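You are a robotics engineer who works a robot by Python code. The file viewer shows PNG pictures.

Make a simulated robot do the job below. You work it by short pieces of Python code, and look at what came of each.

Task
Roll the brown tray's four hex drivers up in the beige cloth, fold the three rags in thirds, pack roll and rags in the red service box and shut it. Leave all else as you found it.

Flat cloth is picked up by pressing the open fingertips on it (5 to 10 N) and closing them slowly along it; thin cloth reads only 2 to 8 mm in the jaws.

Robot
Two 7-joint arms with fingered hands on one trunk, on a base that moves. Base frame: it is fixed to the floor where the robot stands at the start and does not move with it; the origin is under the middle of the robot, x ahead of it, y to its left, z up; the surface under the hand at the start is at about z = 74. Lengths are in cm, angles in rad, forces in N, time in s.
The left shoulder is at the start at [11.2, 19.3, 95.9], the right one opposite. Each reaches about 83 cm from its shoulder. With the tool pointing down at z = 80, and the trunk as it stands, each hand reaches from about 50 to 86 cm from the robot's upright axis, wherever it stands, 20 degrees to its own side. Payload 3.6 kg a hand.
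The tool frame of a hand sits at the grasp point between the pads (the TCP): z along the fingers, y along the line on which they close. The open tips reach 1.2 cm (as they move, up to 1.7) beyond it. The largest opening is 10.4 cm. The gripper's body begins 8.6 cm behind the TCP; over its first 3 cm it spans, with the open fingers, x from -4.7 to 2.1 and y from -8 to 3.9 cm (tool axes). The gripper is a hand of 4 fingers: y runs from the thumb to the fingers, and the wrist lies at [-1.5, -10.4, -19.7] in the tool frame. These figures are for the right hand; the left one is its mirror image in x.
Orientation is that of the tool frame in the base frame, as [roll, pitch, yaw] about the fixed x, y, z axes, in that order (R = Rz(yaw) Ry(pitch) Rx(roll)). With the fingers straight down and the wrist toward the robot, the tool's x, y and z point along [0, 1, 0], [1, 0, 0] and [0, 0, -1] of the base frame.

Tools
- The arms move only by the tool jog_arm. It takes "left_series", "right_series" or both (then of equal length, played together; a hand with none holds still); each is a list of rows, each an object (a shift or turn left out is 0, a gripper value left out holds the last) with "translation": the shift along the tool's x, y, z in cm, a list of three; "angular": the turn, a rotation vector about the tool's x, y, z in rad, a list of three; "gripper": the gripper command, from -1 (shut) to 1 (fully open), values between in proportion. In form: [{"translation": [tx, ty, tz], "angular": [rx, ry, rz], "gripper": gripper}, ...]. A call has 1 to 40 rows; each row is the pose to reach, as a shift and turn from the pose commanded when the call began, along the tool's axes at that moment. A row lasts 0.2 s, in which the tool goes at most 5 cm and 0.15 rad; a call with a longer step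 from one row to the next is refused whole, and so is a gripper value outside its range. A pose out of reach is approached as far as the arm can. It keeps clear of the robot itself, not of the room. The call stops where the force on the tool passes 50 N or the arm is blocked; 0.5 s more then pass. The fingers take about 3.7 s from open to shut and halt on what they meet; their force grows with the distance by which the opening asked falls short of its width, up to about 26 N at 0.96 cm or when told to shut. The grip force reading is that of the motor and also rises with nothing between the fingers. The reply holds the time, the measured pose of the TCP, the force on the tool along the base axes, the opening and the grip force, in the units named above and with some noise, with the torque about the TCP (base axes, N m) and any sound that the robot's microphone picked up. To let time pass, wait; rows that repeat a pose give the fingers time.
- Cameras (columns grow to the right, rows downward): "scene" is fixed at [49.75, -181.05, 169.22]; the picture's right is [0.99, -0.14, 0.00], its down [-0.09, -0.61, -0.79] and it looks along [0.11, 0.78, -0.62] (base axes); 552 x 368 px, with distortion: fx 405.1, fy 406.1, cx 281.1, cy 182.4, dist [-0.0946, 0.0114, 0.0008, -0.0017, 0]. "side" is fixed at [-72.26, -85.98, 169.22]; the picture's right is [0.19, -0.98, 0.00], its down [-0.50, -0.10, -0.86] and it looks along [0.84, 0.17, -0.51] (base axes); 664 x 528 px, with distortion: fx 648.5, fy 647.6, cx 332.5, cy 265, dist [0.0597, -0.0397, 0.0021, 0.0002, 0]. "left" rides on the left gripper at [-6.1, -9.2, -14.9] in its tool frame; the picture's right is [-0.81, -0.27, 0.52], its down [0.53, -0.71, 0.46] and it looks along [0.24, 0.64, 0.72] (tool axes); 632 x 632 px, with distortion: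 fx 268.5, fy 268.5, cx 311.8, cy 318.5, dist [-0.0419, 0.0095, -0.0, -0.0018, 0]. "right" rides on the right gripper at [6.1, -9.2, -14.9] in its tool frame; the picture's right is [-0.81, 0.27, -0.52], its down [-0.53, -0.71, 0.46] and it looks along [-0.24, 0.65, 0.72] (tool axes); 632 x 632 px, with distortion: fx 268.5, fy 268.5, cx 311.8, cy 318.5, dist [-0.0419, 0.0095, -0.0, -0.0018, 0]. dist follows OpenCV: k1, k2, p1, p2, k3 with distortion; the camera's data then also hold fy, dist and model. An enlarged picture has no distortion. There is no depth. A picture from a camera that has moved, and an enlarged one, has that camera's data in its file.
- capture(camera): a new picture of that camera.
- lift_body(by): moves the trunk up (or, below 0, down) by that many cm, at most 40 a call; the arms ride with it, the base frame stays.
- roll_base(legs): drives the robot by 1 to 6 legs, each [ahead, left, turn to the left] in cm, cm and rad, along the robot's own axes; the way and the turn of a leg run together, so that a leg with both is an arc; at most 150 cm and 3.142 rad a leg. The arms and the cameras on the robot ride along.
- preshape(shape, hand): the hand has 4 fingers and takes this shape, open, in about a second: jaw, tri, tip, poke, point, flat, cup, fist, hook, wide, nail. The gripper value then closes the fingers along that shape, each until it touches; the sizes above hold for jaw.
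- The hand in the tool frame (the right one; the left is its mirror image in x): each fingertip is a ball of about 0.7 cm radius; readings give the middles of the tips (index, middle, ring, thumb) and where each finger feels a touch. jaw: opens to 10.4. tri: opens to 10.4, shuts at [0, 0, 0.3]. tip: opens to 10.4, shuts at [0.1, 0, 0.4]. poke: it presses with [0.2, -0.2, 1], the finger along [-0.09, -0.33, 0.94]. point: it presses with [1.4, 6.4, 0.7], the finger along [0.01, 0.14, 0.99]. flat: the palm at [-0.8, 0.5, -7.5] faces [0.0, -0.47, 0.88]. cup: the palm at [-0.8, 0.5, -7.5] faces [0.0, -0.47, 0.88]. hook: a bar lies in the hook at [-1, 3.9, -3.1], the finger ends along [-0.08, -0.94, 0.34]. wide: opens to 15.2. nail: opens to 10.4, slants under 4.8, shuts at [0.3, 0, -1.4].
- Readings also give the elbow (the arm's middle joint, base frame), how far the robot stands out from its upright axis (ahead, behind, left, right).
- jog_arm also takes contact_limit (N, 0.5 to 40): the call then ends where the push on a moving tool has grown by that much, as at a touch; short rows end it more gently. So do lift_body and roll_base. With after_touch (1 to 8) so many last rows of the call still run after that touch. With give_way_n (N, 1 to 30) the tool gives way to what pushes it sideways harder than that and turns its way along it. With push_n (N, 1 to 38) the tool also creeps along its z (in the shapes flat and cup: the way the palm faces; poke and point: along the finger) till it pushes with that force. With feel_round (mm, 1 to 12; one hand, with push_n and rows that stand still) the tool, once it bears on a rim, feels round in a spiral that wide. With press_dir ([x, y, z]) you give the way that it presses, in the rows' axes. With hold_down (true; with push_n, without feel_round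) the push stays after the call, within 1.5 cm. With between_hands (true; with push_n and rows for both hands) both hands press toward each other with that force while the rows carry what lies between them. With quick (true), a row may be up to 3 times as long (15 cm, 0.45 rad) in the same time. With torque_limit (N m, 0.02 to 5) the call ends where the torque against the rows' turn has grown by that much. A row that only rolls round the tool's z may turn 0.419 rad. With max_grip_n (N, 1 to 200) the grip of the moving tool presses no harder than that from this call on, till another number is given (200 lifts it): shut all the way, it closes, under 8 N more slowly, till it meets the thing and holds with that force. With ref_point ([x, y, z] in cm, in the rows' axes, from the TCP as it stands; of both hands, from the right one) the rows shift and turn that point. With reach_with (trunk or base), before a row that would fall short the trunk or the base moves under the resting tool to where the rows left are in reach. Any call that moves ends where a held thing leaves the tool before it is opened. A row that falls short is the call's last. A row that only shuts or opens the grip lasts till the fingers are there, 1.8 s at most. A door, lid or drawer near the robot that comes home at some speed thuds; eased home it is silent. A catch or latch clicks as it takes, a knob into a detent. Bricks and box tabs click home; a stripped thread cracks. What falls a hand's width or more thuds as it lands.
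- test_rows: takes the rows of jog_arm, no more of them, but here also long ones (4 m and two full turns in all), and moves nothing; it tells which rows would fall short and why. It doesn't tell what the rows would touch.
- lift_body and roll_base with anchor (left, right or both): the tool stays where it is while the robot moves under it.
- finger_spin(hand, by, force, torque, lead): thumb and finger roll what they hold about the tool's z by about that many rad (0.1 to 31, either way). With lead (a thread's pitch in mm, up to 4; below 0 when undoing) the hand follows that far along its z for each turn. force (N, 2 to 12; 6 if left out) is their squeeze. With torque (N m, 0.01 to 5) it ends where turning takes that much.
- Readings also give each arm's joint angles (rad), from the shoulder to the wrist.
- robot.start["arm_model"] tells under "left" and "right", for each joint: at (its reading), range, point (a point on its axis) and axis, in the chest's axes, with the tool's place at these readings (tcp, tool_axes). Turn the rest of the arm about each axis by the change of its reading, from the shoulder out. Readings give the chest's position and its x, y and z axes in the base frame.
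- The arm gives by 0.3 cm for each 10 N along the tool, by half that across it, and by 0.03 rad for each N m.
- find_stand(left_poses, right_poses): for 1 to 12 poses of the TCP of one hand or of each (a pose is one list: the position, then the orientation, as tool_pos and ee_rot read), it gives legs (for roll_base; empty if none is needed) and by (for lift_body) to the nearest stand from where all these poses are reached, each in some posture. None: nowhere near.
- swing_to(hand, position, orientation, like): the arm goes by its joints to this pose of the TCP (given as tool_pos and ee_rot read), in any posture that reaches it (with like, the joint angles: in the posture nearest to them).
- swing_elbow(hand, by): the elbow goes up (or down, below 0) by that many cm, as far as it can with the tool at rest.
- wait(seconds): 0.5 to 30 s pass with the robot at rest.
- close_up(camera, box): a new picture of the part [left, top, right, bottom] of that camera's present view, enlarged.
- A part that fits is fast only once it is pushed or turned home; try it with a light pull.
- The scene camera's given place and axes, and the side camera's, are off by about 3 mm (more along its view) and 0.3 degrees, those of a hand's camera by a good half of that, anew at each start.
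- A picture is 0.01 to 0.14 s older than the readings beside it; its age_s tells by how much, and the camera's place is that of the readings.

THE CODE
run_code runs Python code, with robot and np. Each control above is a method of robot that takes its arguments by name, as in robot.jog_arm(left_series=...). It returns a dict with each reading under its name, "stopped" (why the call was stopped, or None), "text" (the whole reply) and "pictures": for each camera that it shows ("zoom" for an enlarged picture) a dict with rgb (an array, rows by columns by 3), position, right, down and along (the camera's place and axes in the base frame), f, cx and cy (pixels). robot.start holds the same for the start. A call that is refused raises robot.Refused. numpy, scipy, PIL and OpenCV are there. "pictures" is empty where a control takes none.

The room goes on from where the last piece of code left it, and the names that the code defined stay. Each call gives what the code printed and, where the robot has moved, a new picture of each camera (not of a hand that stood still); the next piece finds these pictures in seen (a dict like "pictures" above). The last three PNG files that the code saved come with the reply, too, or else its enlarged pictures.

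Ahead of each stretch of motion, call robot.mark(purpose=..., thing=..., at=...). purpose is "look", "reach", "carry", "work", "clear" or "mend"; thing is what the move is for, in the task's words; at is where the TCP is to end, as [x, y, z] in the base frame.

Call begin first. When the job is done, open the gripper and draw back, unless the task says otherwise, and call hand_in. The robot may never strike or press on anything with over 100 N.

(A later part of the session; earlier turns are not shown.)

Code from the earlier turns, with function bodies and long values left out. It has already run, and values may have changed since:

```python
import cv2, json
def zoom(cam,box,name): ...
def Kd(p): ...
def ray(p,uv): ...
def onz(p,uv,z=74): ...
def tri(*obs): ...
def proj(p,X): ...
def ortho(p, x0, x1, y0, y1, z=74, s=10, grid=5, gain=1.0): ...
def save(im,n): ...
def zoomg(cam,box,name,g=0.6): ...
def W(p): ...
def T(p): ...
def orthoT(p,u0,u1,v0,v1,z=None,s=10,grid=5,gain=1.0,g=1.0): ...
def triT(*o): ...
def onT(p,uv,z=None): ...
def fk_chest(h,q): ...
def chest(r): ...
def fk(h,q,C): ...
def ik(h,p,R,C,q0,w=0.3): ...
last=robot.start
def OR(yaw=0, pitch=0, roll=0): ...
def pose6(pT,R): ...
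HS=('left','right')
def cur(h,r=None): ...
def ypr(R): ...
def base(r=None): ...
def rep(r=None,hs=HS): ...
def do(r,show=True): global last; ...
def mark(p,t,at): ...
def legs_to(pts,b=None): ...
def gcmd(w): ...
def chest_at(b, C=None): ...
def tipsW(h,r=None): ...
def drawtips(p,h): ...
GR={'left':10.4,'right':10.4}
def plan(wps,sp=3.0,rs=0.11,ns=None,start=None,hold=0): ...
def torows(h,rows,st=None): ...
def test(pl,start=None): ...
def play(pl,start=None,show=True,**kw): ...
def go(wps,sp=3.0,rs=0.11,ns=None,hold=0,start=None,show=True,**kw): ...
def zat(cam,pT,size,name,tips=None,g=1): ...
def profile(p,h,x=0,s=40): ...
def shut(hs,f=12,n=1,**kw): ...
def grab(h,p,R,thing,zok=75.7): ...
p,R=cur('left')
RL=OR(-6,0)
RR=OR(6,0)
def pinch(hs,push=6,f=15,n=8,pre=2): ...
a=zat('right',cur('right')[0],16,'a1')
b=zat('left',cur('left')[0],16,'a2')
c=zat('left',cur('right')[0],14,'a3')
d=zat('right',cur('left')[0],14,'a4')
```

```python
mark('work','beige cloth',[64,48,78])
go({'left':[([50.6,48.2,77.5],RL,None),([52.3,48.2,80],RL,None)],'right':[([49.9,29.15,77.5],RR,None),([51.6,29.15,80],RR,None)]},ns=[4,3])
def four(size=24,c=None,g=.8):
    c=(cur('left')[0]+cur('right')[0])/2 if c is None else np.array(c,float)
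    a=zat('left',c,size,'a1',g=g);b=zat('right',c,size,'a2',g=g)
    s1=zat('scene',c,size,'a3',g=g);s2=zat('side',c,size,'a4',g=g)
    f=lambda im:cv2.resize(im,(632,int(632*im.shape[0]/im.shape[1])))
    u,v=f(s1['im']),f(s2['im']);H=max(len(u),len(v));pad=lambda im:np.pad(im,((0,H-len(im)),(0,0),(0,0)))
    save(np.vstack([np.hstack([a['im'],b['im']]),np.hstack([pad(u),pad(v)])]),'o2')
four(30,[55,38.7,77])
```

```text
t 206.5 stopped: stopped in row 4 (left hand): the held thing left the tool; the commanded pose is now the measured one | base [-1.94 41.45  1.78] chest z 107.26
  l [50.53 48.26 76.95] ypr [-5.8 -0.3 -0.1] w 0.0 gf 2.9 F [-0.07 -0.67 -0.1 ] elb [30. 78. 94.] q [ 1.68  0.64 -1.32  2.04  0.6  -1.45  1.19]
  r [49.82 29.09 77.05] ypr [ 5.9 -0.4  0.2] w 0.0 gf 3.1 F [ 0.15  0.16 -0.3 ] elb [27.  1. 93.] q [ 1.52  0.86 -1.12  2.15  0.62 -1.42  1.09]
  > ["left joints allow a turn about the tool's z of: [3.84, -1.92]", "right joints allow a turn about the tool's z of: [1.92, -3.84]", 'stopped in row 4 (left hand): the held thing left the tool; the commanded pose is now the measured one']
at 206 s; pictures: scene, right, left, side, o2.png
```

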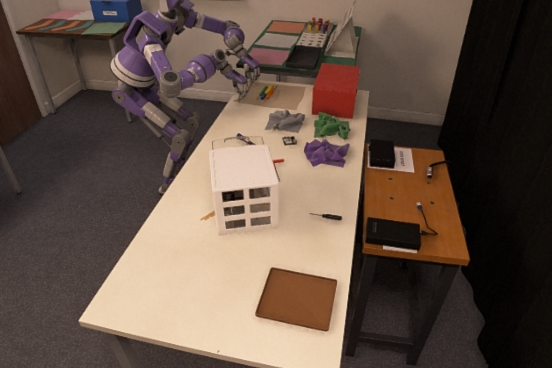

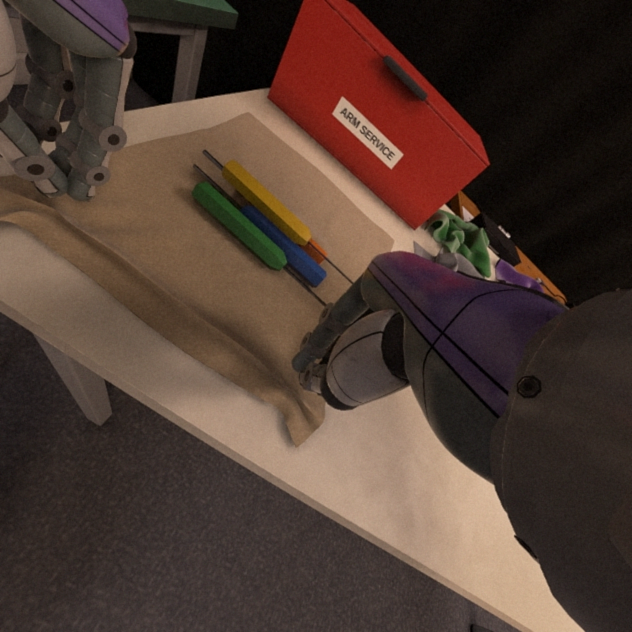

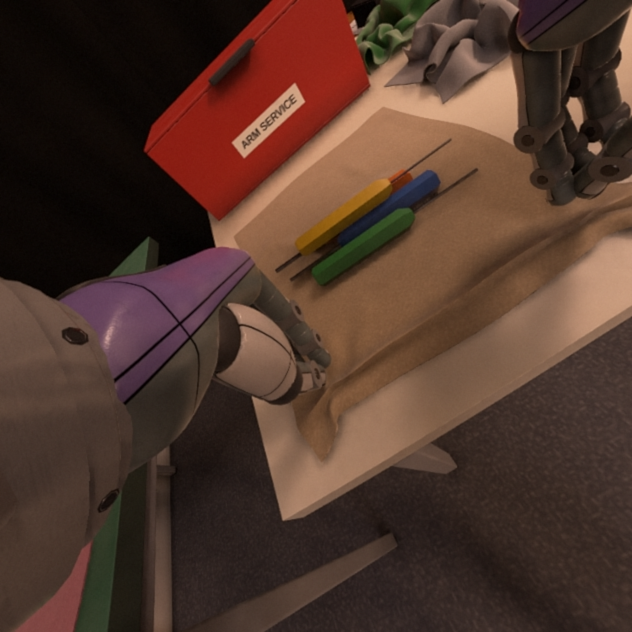

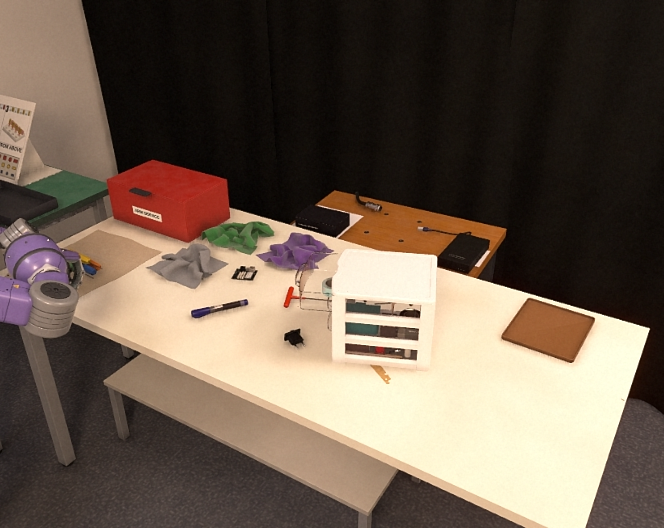

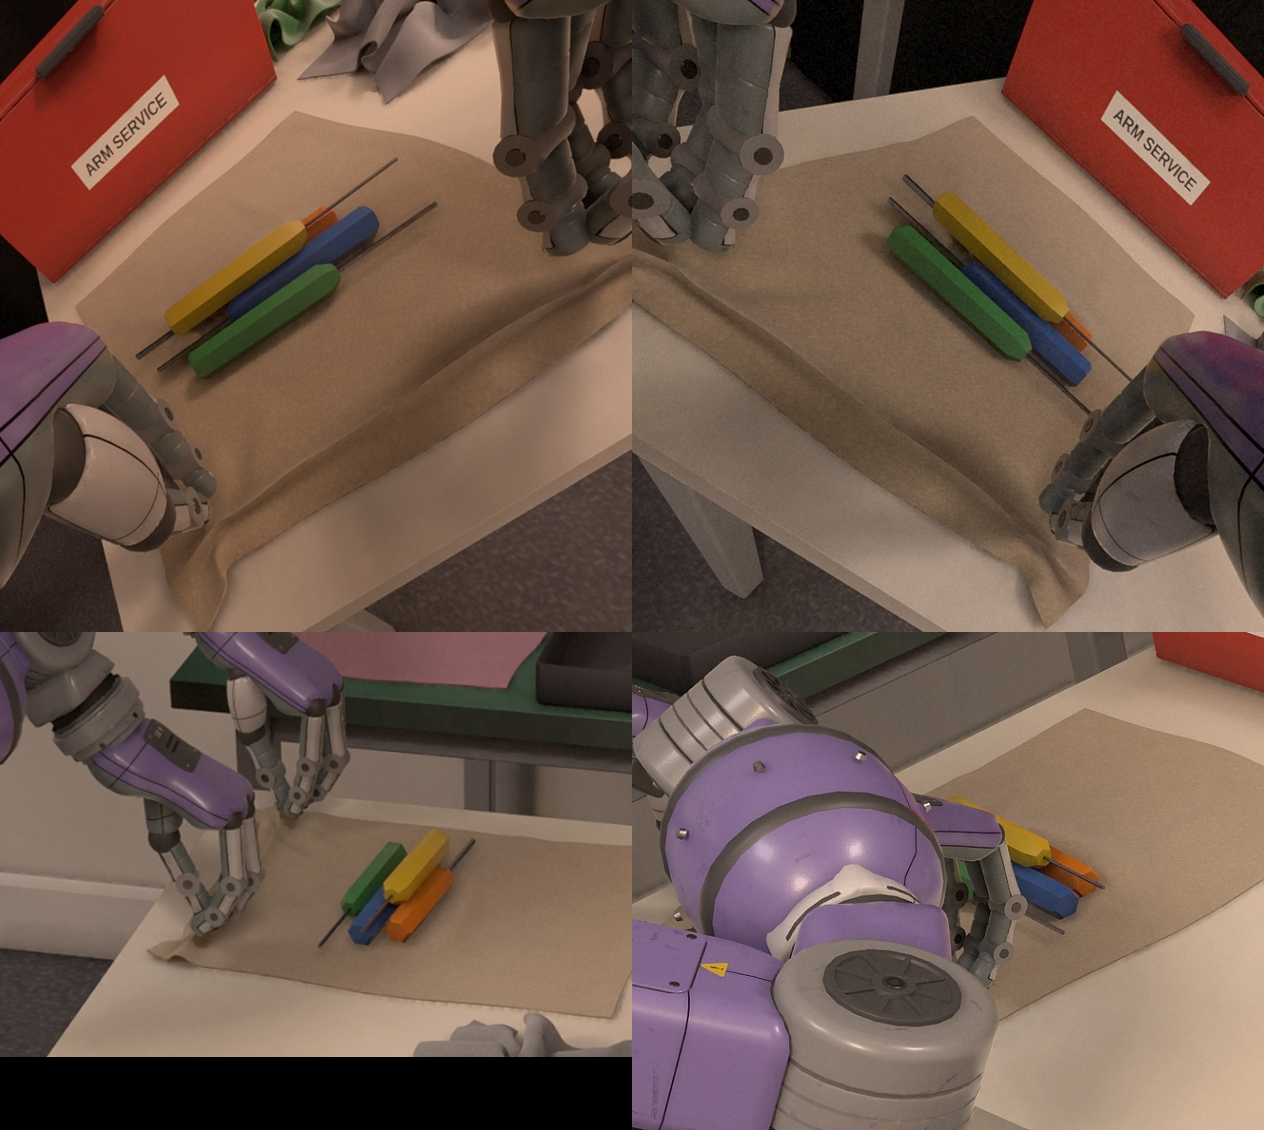

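```python
a=zat('right',[54,37,75],36,'a1');b=zat('left',[54,41,75],36,'a2')
save(np.hstack([orthoT(a,42,70,22,56,z=74.1,s=19,grid=1,g=.8),orthoT(b,42,70,22,56,z=74.1,s=19,grid=1,g=.8)]),'o1')
c=zat('scene',[52,32,75],16,'a3',g=.7);save(c['im'],'o2')
c=zat('right',[49,40,75],10,'a3',g=.7);d=zat('left',[49,38,75],10,'a4',g=.7);save(np.hstack([c['im'],d['im']]),'o3')
```

```text
at 206 s; pictures: o1.png, o2.png, o3.png
```

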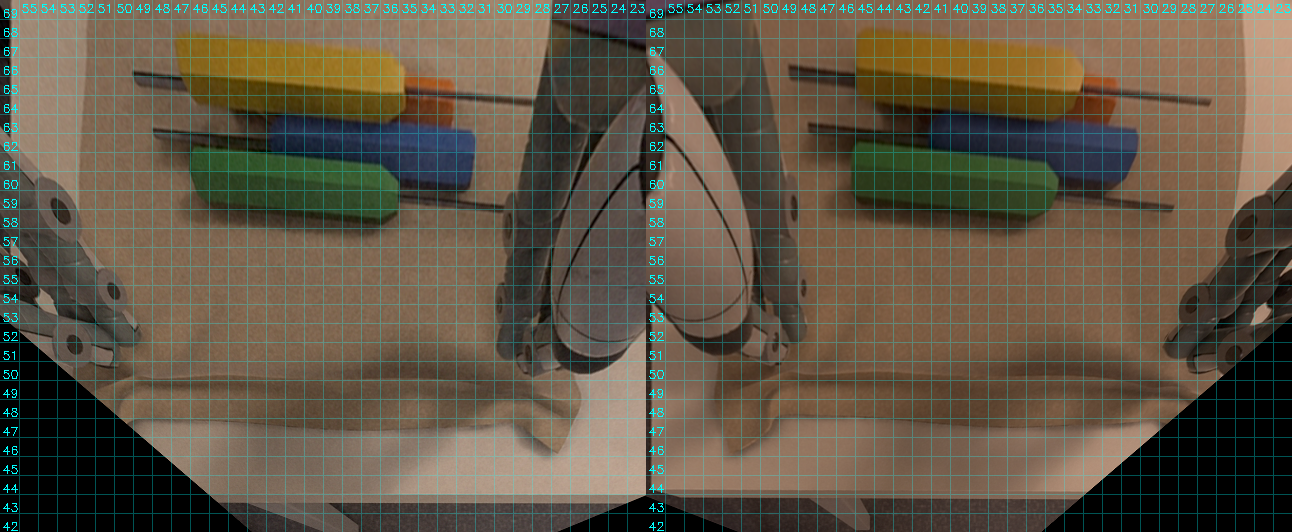

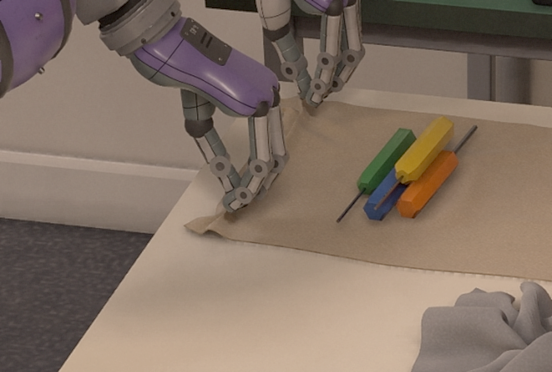

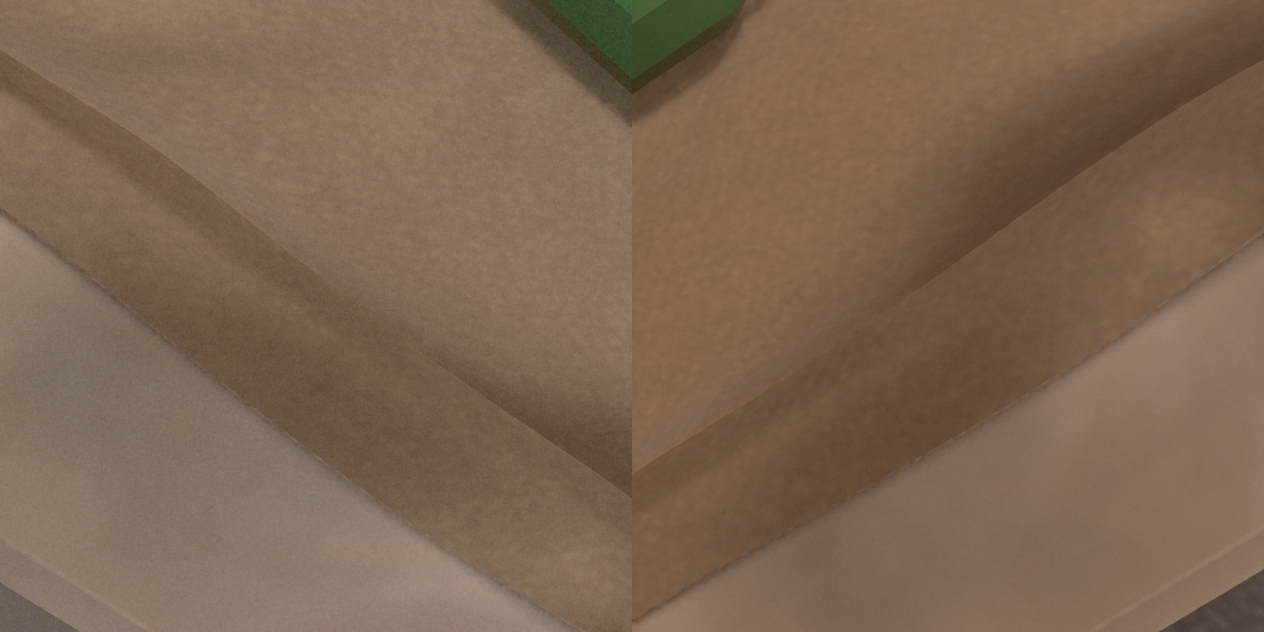

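```python
def simik(h,seq,b=None,q0=None):
    C=chest_at(b) if b is not None else chest(last);q=np.array(last[h+'_joint angles'] if q0 is None else q0)
    for p,R in seq:
        q,e,er=ik(h,W(p),R,C,q);pts=T(fk(h,q,C)[2]);print(' ',h[0],np.array(p),ypr(R).round(0),'q',q,'err %.1f %.2f'%(e,er),'elb',pts[3].round(0),'wr',pts[5].round(0))
for u0 in(10,15):
    print(u0)
    simik('left',[([50,48,78],OR(-45)),([48.8,48.6,75.2],OR(-90)),([58,46.5,85],OR(-90,0,-15)),([66,46.5,77.5],OR(-90,0,-30)),([62,42,76],OR(0,30)),([66,42,76],OR(0,-35)),([76,42,76],OR(0,-35))],(u0,39,0))
    simik('right',[([50,29,78],OR(45)),([48.6,29.5,75.2],OR(90)),([58,31.5,85],OR(90,0,15)),([66,31.5,77.5],OR(90,0,30)),([62,38,76],OR(0,30)),([66,38,76],OR(0,-35)),([76,38,76],OR(0,-35))],(u0,39,0))
```

```text
10
  l [50 48 78] [-45.  -0.   0.] q [ 1.66  1.07 -1.36  2.45  0.85 -1.06  0.66] err 0.0 0.00 elb [35. 84. 98.] wr [44. 56. 98.]
  l [48.8 48.6 75.2] [-90.  -0.   0.] q [ 1.58  1.04 -1.28  2.17  1.54 -0.99 -0.58] err 0.0 0.00 elb [35. 83. 97.] wr [50. 59. 95.]
  l [58.  46.5 85. ] [-90.  -0. -15.] q [ 1.85  0.71 -1.17  1.62  1.93 -1.41 -0.63] err 0.0 0.00 elb [43. 76. 99.] wr [ 65.  57. 104.]
  l [66.  46.5 77.5] [-90.  -0. -30.] q [ 1.88  0.23 -1.22  0.55  1.95 -1.71 -1.09] err 0.0 0.00 elb [49. 62. 98.] wr [77. 57. 94.]
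  l [62 42 76] [-0. 30.  0.] q [ 0.8   0.28 -0.79  2.16 -0.52 -1.29  0.85] err 0.0 0.00 elb [27. 65. 77.] wr [43. 44. 88.]
  l [66 42 76] [ -0. -35.  -0.] q [ 1.4  -0.34 -0.    1.23 -0.27 -2.01  0.12] err 0.0 0.00 elb [42. 48. 88.] wr [69. 43. 98.]
  l [76 42 76] [ -0. -35.  -0.] q [ 1.94 -0.25  0.11  0.2  -0.17 -1.49  0.22] err 1.1 0.03 elb [ 49.  51. 102.] wr [77. 44. 98.]
  r [50 29 78] [45. -0.  0.] q [ 1.5   1.06 -1.18  2.45  0.86 -1.12  0.58] err 0.0 0.00 elb [33. -6. 96.] wr [44. 21. 98.]
  r [48.6 29.5 75.2] [90. -0.  0.] q [ 1.46  0.99 -1.13  2.18  1.48 -1.07 -0.56] err 0.0 0.00 elb [34. -5. 94.] wr [50. 19. 95.]
  r [58.  31.5 85. ] [90. -0. 15.] q [ 1.77  0.66 -1.05  1.62  1.85 -1.47 -0.6 ] err 0.0 0.00 elb [44.  2. 97.] wr [ 65.  21. 104.]
  r [66.  31.5 77.5] [90. -0. 30.] q [ 1.85  0.21 -1.11  0.54  1.85 -1.73 -1.08] err 0.0 0.00 elb [49. 16. 98.] wr [77. 21. 94.]
  r [62 38 76] [-0. 30.  0.] q [ 0.91  0.28 -0.92  2.11 -0.53 -1.37  0.96] err 0.0 0.00 elb [30. 13. 77.] wr [43. 37. 88.]
  r [66 38 76] [ -0. -35.  -0.] q [ 1.48 -0.12 -0.43  1.18  0.26 -1.98  0.49] err 0.0 0.00 elb [44. 24. 88.] wr [69. 37. 98.]
  r [76 38 76] [ -0. -35.  -0.] q [ 1.95 -0.24 -0.35  0.2   0.28 -1.47  0.31] err 1.5 0.04 elb [ 49.  28. 102.] wr [77. 36. 98.]
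15
  l [50 48 78] [-45.  -0.   0.] q [ 1.61  1.1  -1.37  2.51  0.82 -1.07  0.68] err 2.1 0.04 elb [39. 84. 98.] wr [46. 57. 97.]
  l [48.8 48.6 75.2] [-90.  -0.   0.] q [ 1.58  1.13 -1.35  2.35  1.44 -0.92 -0.46] err 0.0 0.00 elb [38. 85. 98.] wr [50. 59. 95.]
  l [58.  46.5 85. ] [-90.  -0. -15.] q [ 1.84  0.82 -1.21  1.86  1.93 -1.32 -0.53] err 0.0 0.00 elb [46. 79. 99.] wr [ 65.  57. 104.]
  l [66.  46.5 77.5] [-90.  -0. -30.] q [ 1.79  0.48 -1.25  1.08  2.01 -1.56 -0.86] err 0.0 0.00 elb [51. 70. 96.] wr [77. 57. 94.]
  l [62 42 76] [-0. 30.  0.] q [ 0.99  0.49 -1.15  2.29 -0.53 -1.54  1.16] err 0.0 0.00 elb [36. 70. 80.] wr [43. 44. 88.]
  l [66 42 76] [ -0. -35.  -0.] q [ 1.46  0.18 -0.73  1.52  0.69 -2.01  0.8 ] err 0.0 0.00 elb [49. 62. 87.] wr [69. 44. 98.]
  l [76 42 76] [ -0. -35.  -0.] q [ 1.73  0.02 -0.75  0.85  0.67 -1.75  0.53] err 0.0 0.00 elb [53. 57. 95.] wr [79. 44. 98.]
  r [50 29 78] [45. -0.  0.] q [ 1.49  1.1  -1.24  2.51  0.84 -1.1   0.62] err 2.1 0.04 elb [38. -7. 96.] wr [46. 20. 97.]
  r [48.6 29.5 75.2] [90. -0.  0.] q [ 1.48  1.09 -1.24  2.36  1.4  -0.98 -0.44] err 0.0 0.00 elb [38. -7. 96.] wr [50. 19. 95.]
  r [58.  31.5 85. ] [90. -0. 15.] q [ 1.76  0.78 -1.11  1.86  1.88 -1.37 -0.49] err 0.0 0.00 elb [46. -1. 98.] wr [ 65.  21. 104.]
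  r [66.  31.5 77.5] [90. -0. 30.] q [ 1.75  0.45 -1.16  1.08  1.94 -1.6  -0.83] err 0.0 0.00 elb [51.  8. 95.] wr [77. 21. 94.]
  r [62 38 76] [-0. 30.  0.] q [ 1.03  0.41 -1.2   2.24 -0.55 -1.58  1.16] err 0.0 0.00 elb [37.  9. 80.] wr [43. 37. 88.]
  r [66 38 76] [ -0. -35.  -0.] q [ 1.47  0.1  -0.74  1.47  0.65 -2.01  0.81] err 0.0 0.00 elb [49. 18. 87.] wr [69. 37. 98.]
  r [76 38 76] [ -0. -35.  -0.] q [ 1.75 -0.06 -0.74  0.76  0.64 -1.72  0.54] err 0.0 0.00 elb [53. 23. 95.] wr [79. 37. 98.]
at 206 s; pictures: none, as the robot has not moved
```

```python
mark('mend','beige cloth',[48.8,48.6,75.3])
RL=OR(-90,0);RR=OR(90,0)
go({'left':[([49.5,48.8,79],OR(-45),2.5),([48.8,48.6,78.5],RL,4.6)],'right':[([49.2,29.2,79],OR(45),2.5),([48.6,29.5,78.5],RR,4.6)]},rs=0.13)
do(robot.roll_base(legs=legs_to([(13,39,0)]),anchor='both'))
a=zat('right',[52,33,75],26,'a1','right',g=.8);b=zat('left',[52,45,75],26,'a2','left',g=.8)
save(np.hstack([b['im'],a['im']]),'o2')
save(np.hstack([orthoT(b,42,62,36,56,z=74.1,s=30,grid=1,g=.8),orthoT(a,42,62,22,42,z=74.1,s=30,grid=1,g=.8)]),'o1')
print(T(tipsW('left')),T(tipsW('right')))
```

```text
t 209.8 stopped: None | base [-1.94 41.45  1.78] chest z 107.28
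  l [48.82 48.54 78.55] ypr [-90.2   0.    0.1] w 4.54 gf 0.0 F [ 0.07 -0.19  0.  ] elb [30. 80. 98.] q [ 1.8   0.71 -1.3   1.68  1.73 -1.13 -0.77]
  r [48.61 29.49 78.5 ] ypr [89.9  0.2 -0.2] w 4.54 gf 0.1 F [ 0.38  0.14 -0.1 ] elb [28.  0. 96.] q [ 1.65  0.88 -1.1   1.74  1.72 -1.21 -0.84]
  > ["left joints allow a turn about the tool's z of: [2.443, -3.316]", "right joints allow a turn about the tool's z of: [3.316, -2.443]"]
t 213.5 stopped: None | base [13.46 39.03 -0.23] chest z 107.34
  l [49.21 48.42 78.48] ypr [-90.2   0.1   0.2] w 4.54 gf 0.1 F [ 0.1  -0.28  0.2 ] elb [37. 85. 99.] q [ 1.67  1.11 -1.31  2.32  1.55 -0.98 -0.48]
  r [48.98 29.33 78.49] ypr [89.7 -0.1  0. ] w 4.54 gf 0.1 F [ 0.32  0.01 -0.2 ] elb [37. -7. 97.] q [ 1.53  1.06 -1.16  2.33  1.5  -1.06 -0.44]
[[48.65 45.36 78.06]
 [50.24 45.46 78.09]
 [51.92 45.46 78.46]
 [49.18 51.45 78.18]] [[48.38 32.38 78.06]
 [50.   32.3  77.99]
 [51.69 32.31 78.49]
 [49.04 26.2  78.12]]
at 213 s; pictures: scene, right, left, side, o2.png, o1.png
```

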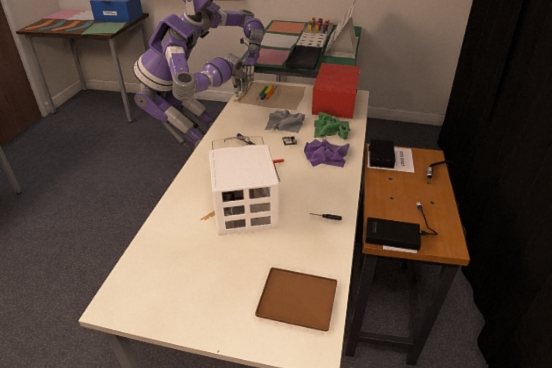

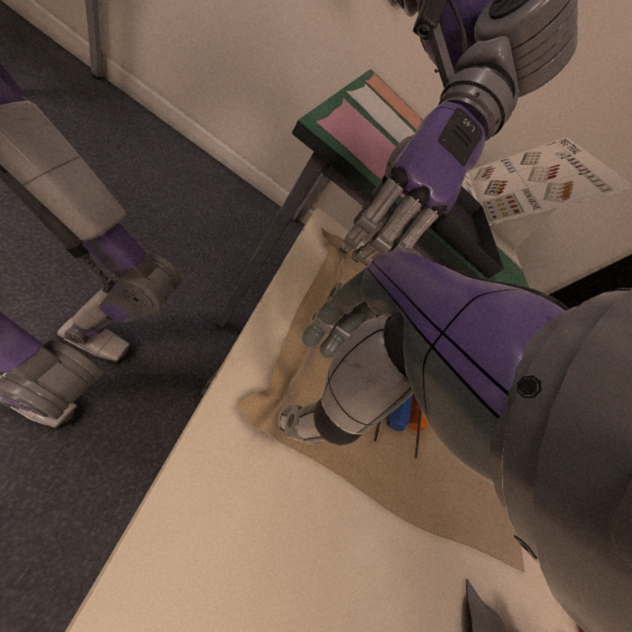

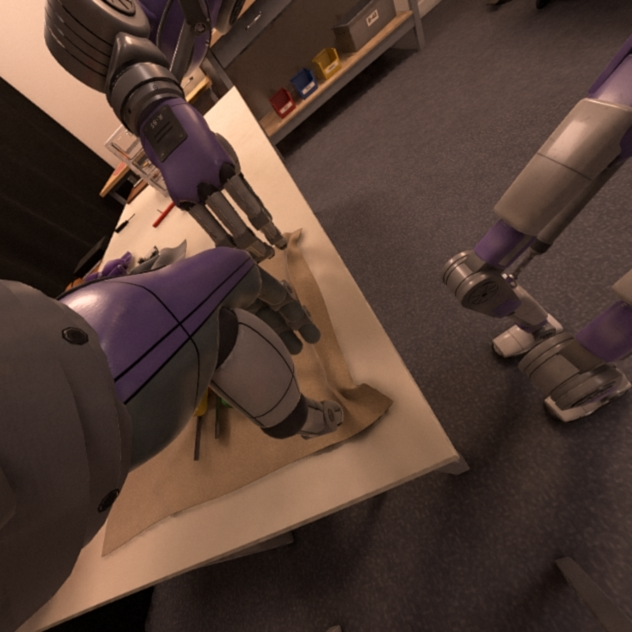

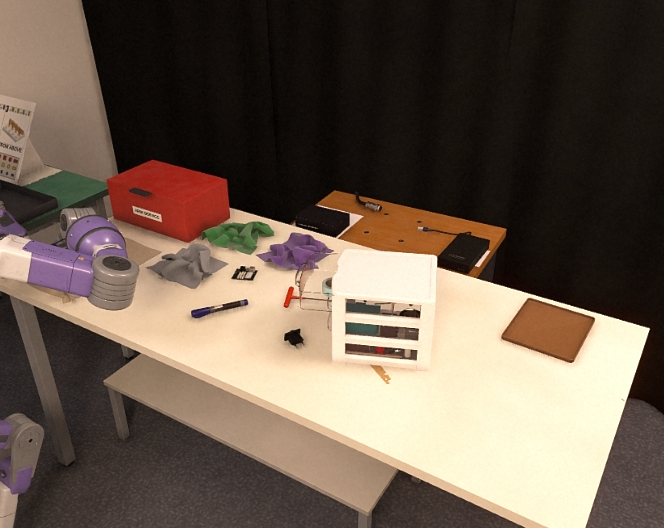

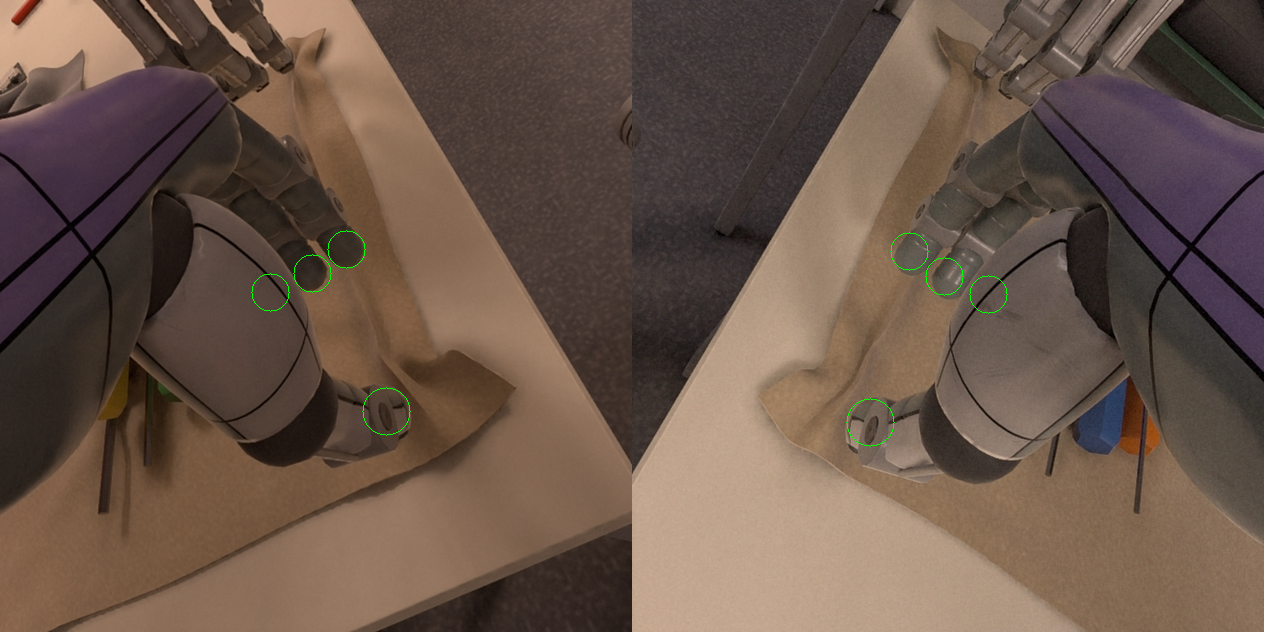

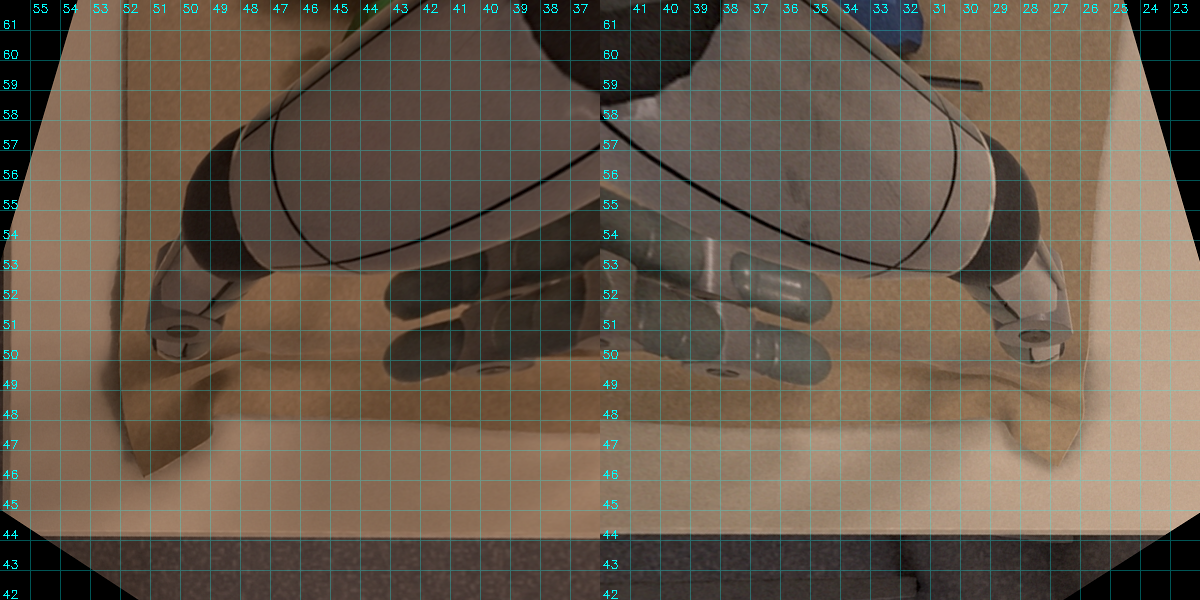

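```python
go({'left':[([49.1,48.1,75.45],RL,None)],'right':[([49.0,29.7,75.45],RR,None)]},ns=[4],show=False)
def pinch(hs,push=6,f=8,n=10,pre=2,shift=0):
    ser={}
    for h in hs:
        w=GR[h];sh=shift[h] if isinstance(shift,dict) else shift
        ser[h+'_series']=[{}]*pre+[{'gripper':gcmd(w*(1-(i+1)/n)),'translation':[0,sh*(i+1)/n,0]} for i in range(n)]+[{'gripper':-1,'translation':[0,sh,0]}]
    r=robot.jog_arm(**ser,push_n=push,max_grip_n=f);do(r,False)
    for h in hs: GR[h]=0
    rep(last,hs);return r
pinch(HS,shift=1.9)
print(last['left_fingertips'],last['right_fingertips'])
a=zat('right',cur('right')[0],14,'a1',g=.8);b=zat('left',cur('left')[0],14,'a2',g=.8)
c=zat('left',cur('right')[0],14,'a3',g=.8);d=zat('right',cur('left')[0],14,'a4',g=.8)
save(np.vstack([np.hstack([b['im'],a['im']]),np.hstack([d['im'],c['im']])]),'o2')
```

```text
t 217.8 stopped: None | base [13.46 39.04 -0.23] chest z 107.34
  l [49.09 46.14 75.04] ypr [-90.2   0.3   0.2] w 1.62 gf 7.7 F [ 0.17 -1.32  4.4 ] elb [39. 83. 96.] q [ 1.6   1.02 -1.36  2.28  1.42 -0.94 -0.43]
  r [48.98 31.71 75.04] ypr [89.9  0.2 -0.1] w 1.5 gf 7.9 F [0.39 0.68 6.3 ] elb [38. -5. 94.] q [ 1.47  0.97 -1.2   2.28  1.37 -1.03 -0.41]
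  > ['right_touch: [[0.87, 0.81, 1.03], -, -, -]', "left joints allow a turn about the tool's z of: [3.491, -0.698]", "right joints allow a turn about the tool's z of: [0.698, -3.491]"]
[[-0.59, 1.0, 0.26], [1.13, 1.3, 0.25], [2.83, 1.16, -0.1], [-0.1, -0.72, -0.03]] [[0.61, 0.91, 0.3], [-1.07, 1.2, 0.2], [-2.67, 1.11, -0.08], [0.08, -0.44, 0.05]]
at 218 s; pictures: scene, right, left, side, o2.png
```

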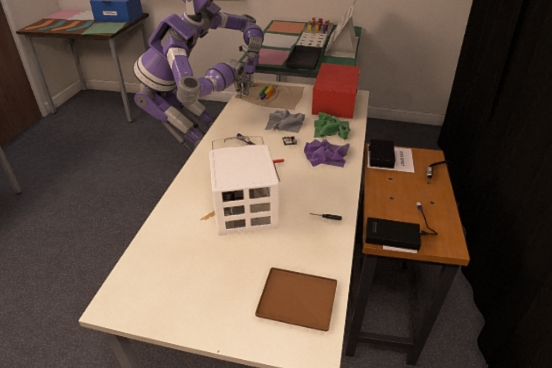

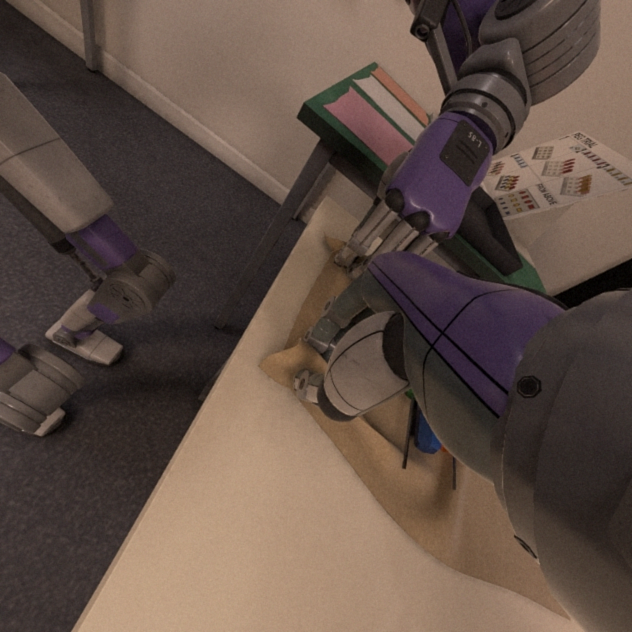

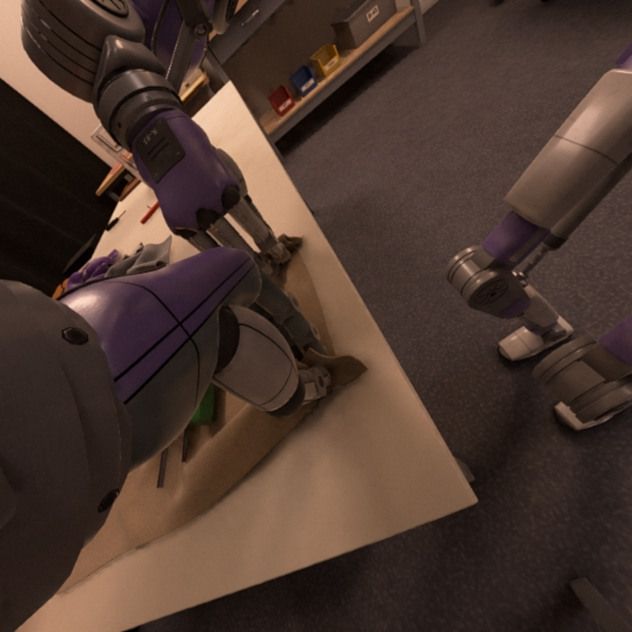

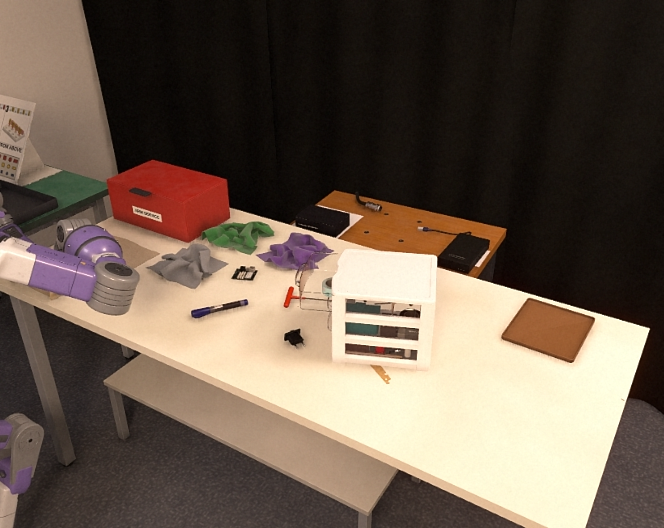

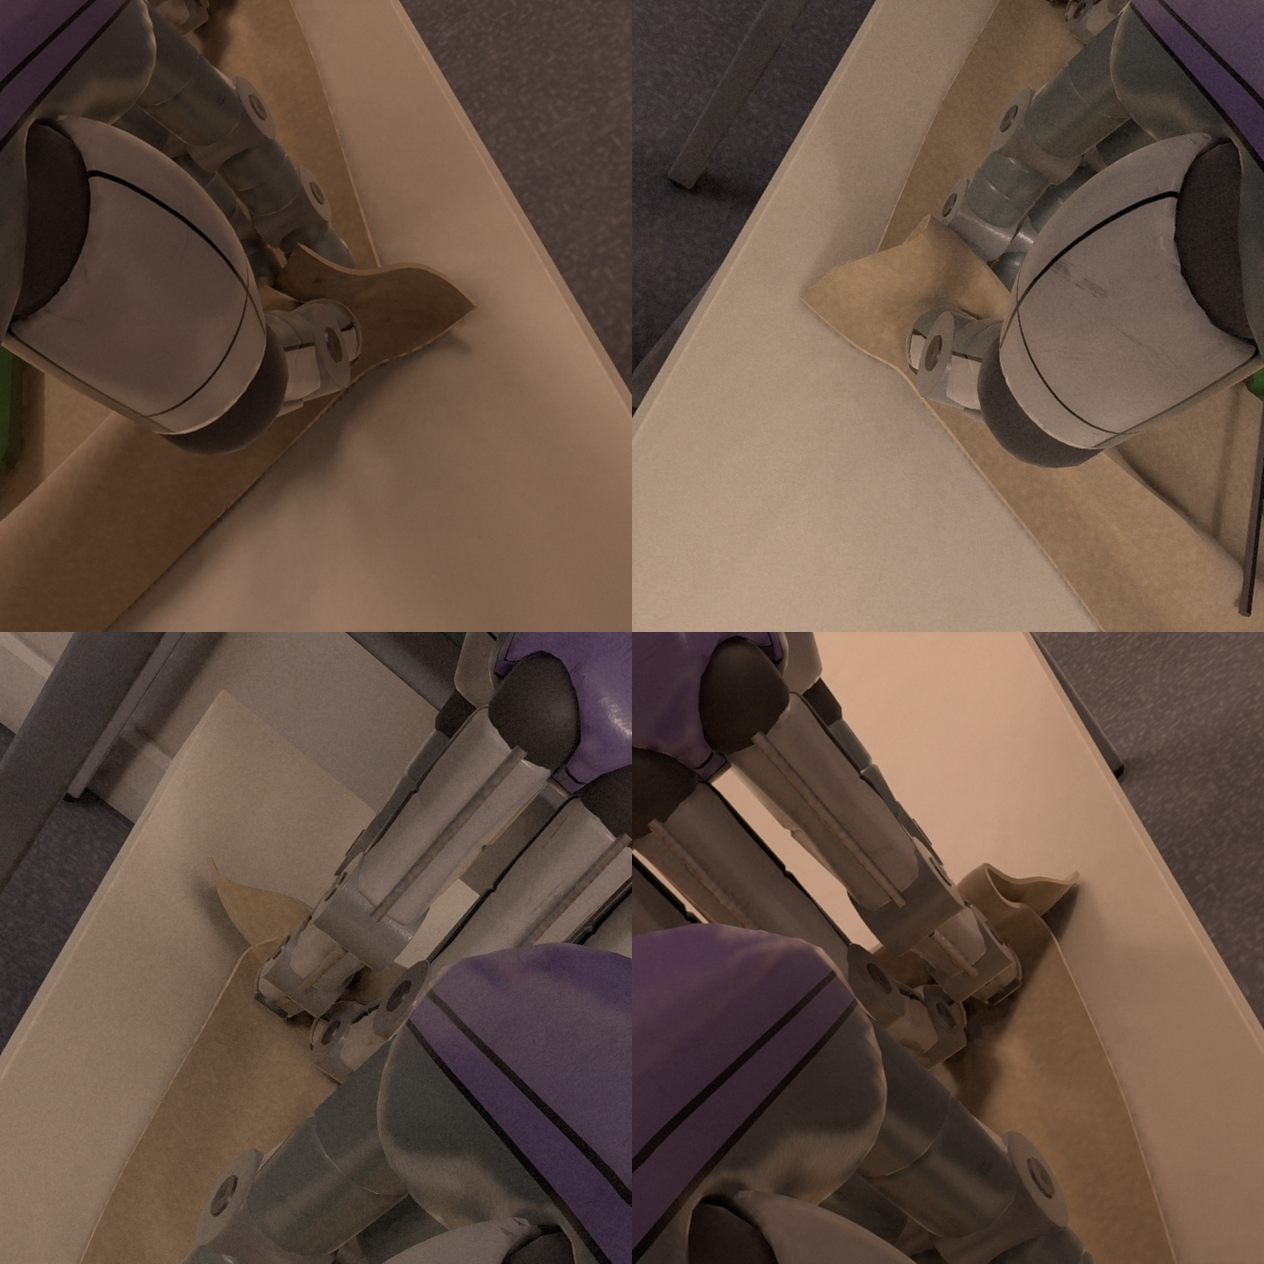

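```python
mark('work','beige cloth',[66,46,78])
pL,_=cur('left');pR,_=cur('right')
r=go({'left':[(pL+[0,0,.4],RL,None),(None,None,None),([50,46.2,78],OR(-90,0,-3),None),([53,46.2,81.3],OR(-90,0,-8),None)],
      'right':[(pR+[0,0,.4],RR,None),(None,None,None),([49.9,31.6,78],OR(90,0,3),None),([52.8,31.6,81.3],OR(90,0,8),None)]},ns=[1,2,4,4],max_grip_n=12)
four(30,[56,38.7,77])
```

```text
t 220.8 stopped: None | base [13.46 39.04 -0.23] chest z 107.33
  l [53.01 46.23 81.07] ypr [-90.   -0.5  -8.4] w 0.92 gf 12.1 F [-0.21 -0.29  0.  ] elb [42. 81. 98.] q [ 1.75  0.92 -1.25  2.08  1.75 -1.16 -0.48]
  r [52.85 31.51 81.05] ypr [90.2 -0.2  8.1] w 0.79 gf 11.8 F [ 0.06  0.13 -0.5 ] elb [42. -3. 96.] q [ 1.63  0.88 -1.11  2.09  1.69 -1.24 -0.46]
  > ["left joints allow a turn about the tool's z of: [2.967, -2.793]", "right joints allow a turn about the tool's z of: [2.793, -2.967]"]
at 221 s; pictures: scene, right, left, side, o2.png
```

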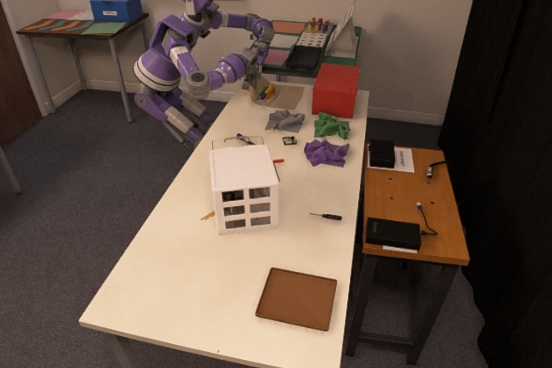

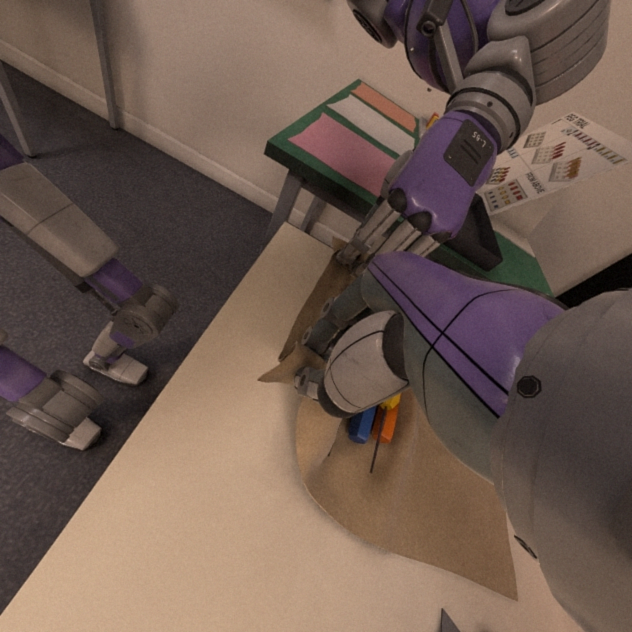

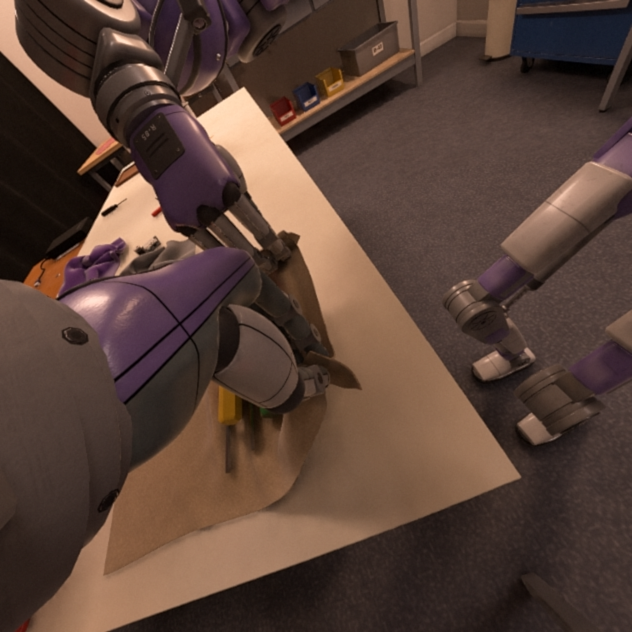

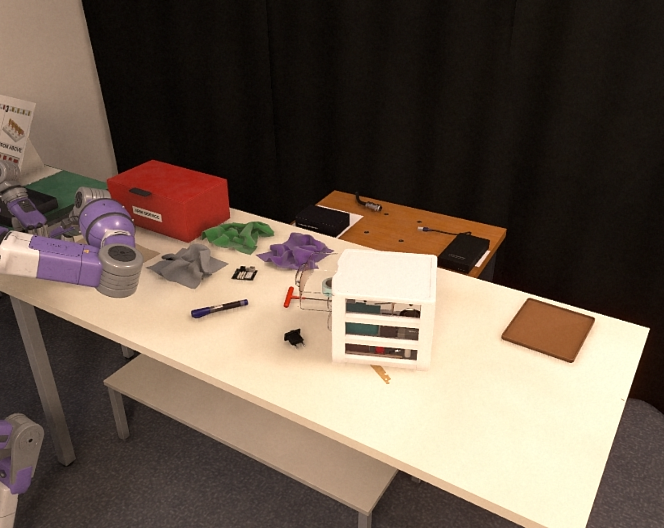

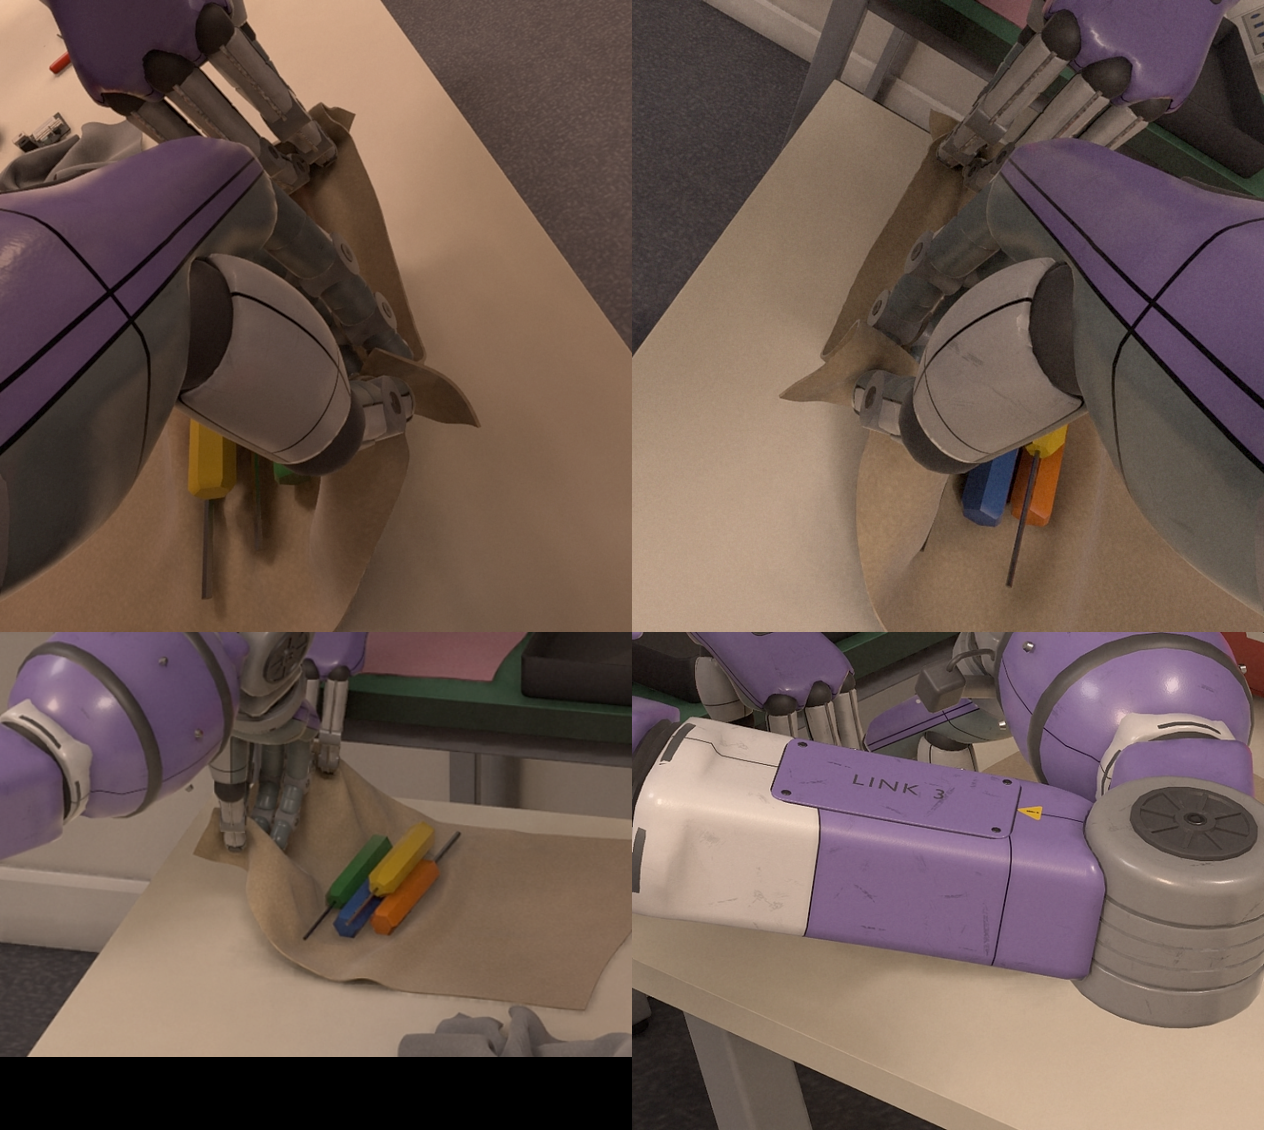

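```python
r=go({'left':[([58,46.2,82.8],OR(-90,0,-18),None),([62.5,46.2,81.8],OR(-90,0,-28),None),([65,46.2,80],OR(-90,0,-35),None)],
      'right':[([57.6,31.5,82.8],OR(90,0,18),None),([62,31.5,81.8],OR(90,0,28),None),([64.3,31.5,80],OR(90,0,35),None)]},ns=[4,4,3])
four(30,[62,38.7,77])
```

```text
t 223.5 stopped: None | base [13.46 39.04 -0.23] chest z 107.37
  l [65.01 46.23 80.03] ypr [-89.9   0.1 -34.7] w 0.89 gf 12.7 F [-0.8   0.13  0.3 ] elb [51. 68. 97.] q [ 1.84  0.42 -1.25  0.95  2.07 -1.66 -0.84]
  r [64.2  31.54 79.99] ypr [90.  -0.3 35.1] w 0.79 gf 11.9 F [-0.44 -1.12 -0.6 ] elb [50.  9. 96.] q [ 1.79  0.41 -1.15  1.    1.99 -1.69 -0.79]
  > ["left joints allow a turn about the tool's z of: [0.349, -3.142]", "right joints allow a turn about the tool's z of: [3.142, -0.349]"]
at 224 s; pictures: scene, right, left, side, o2.png
```

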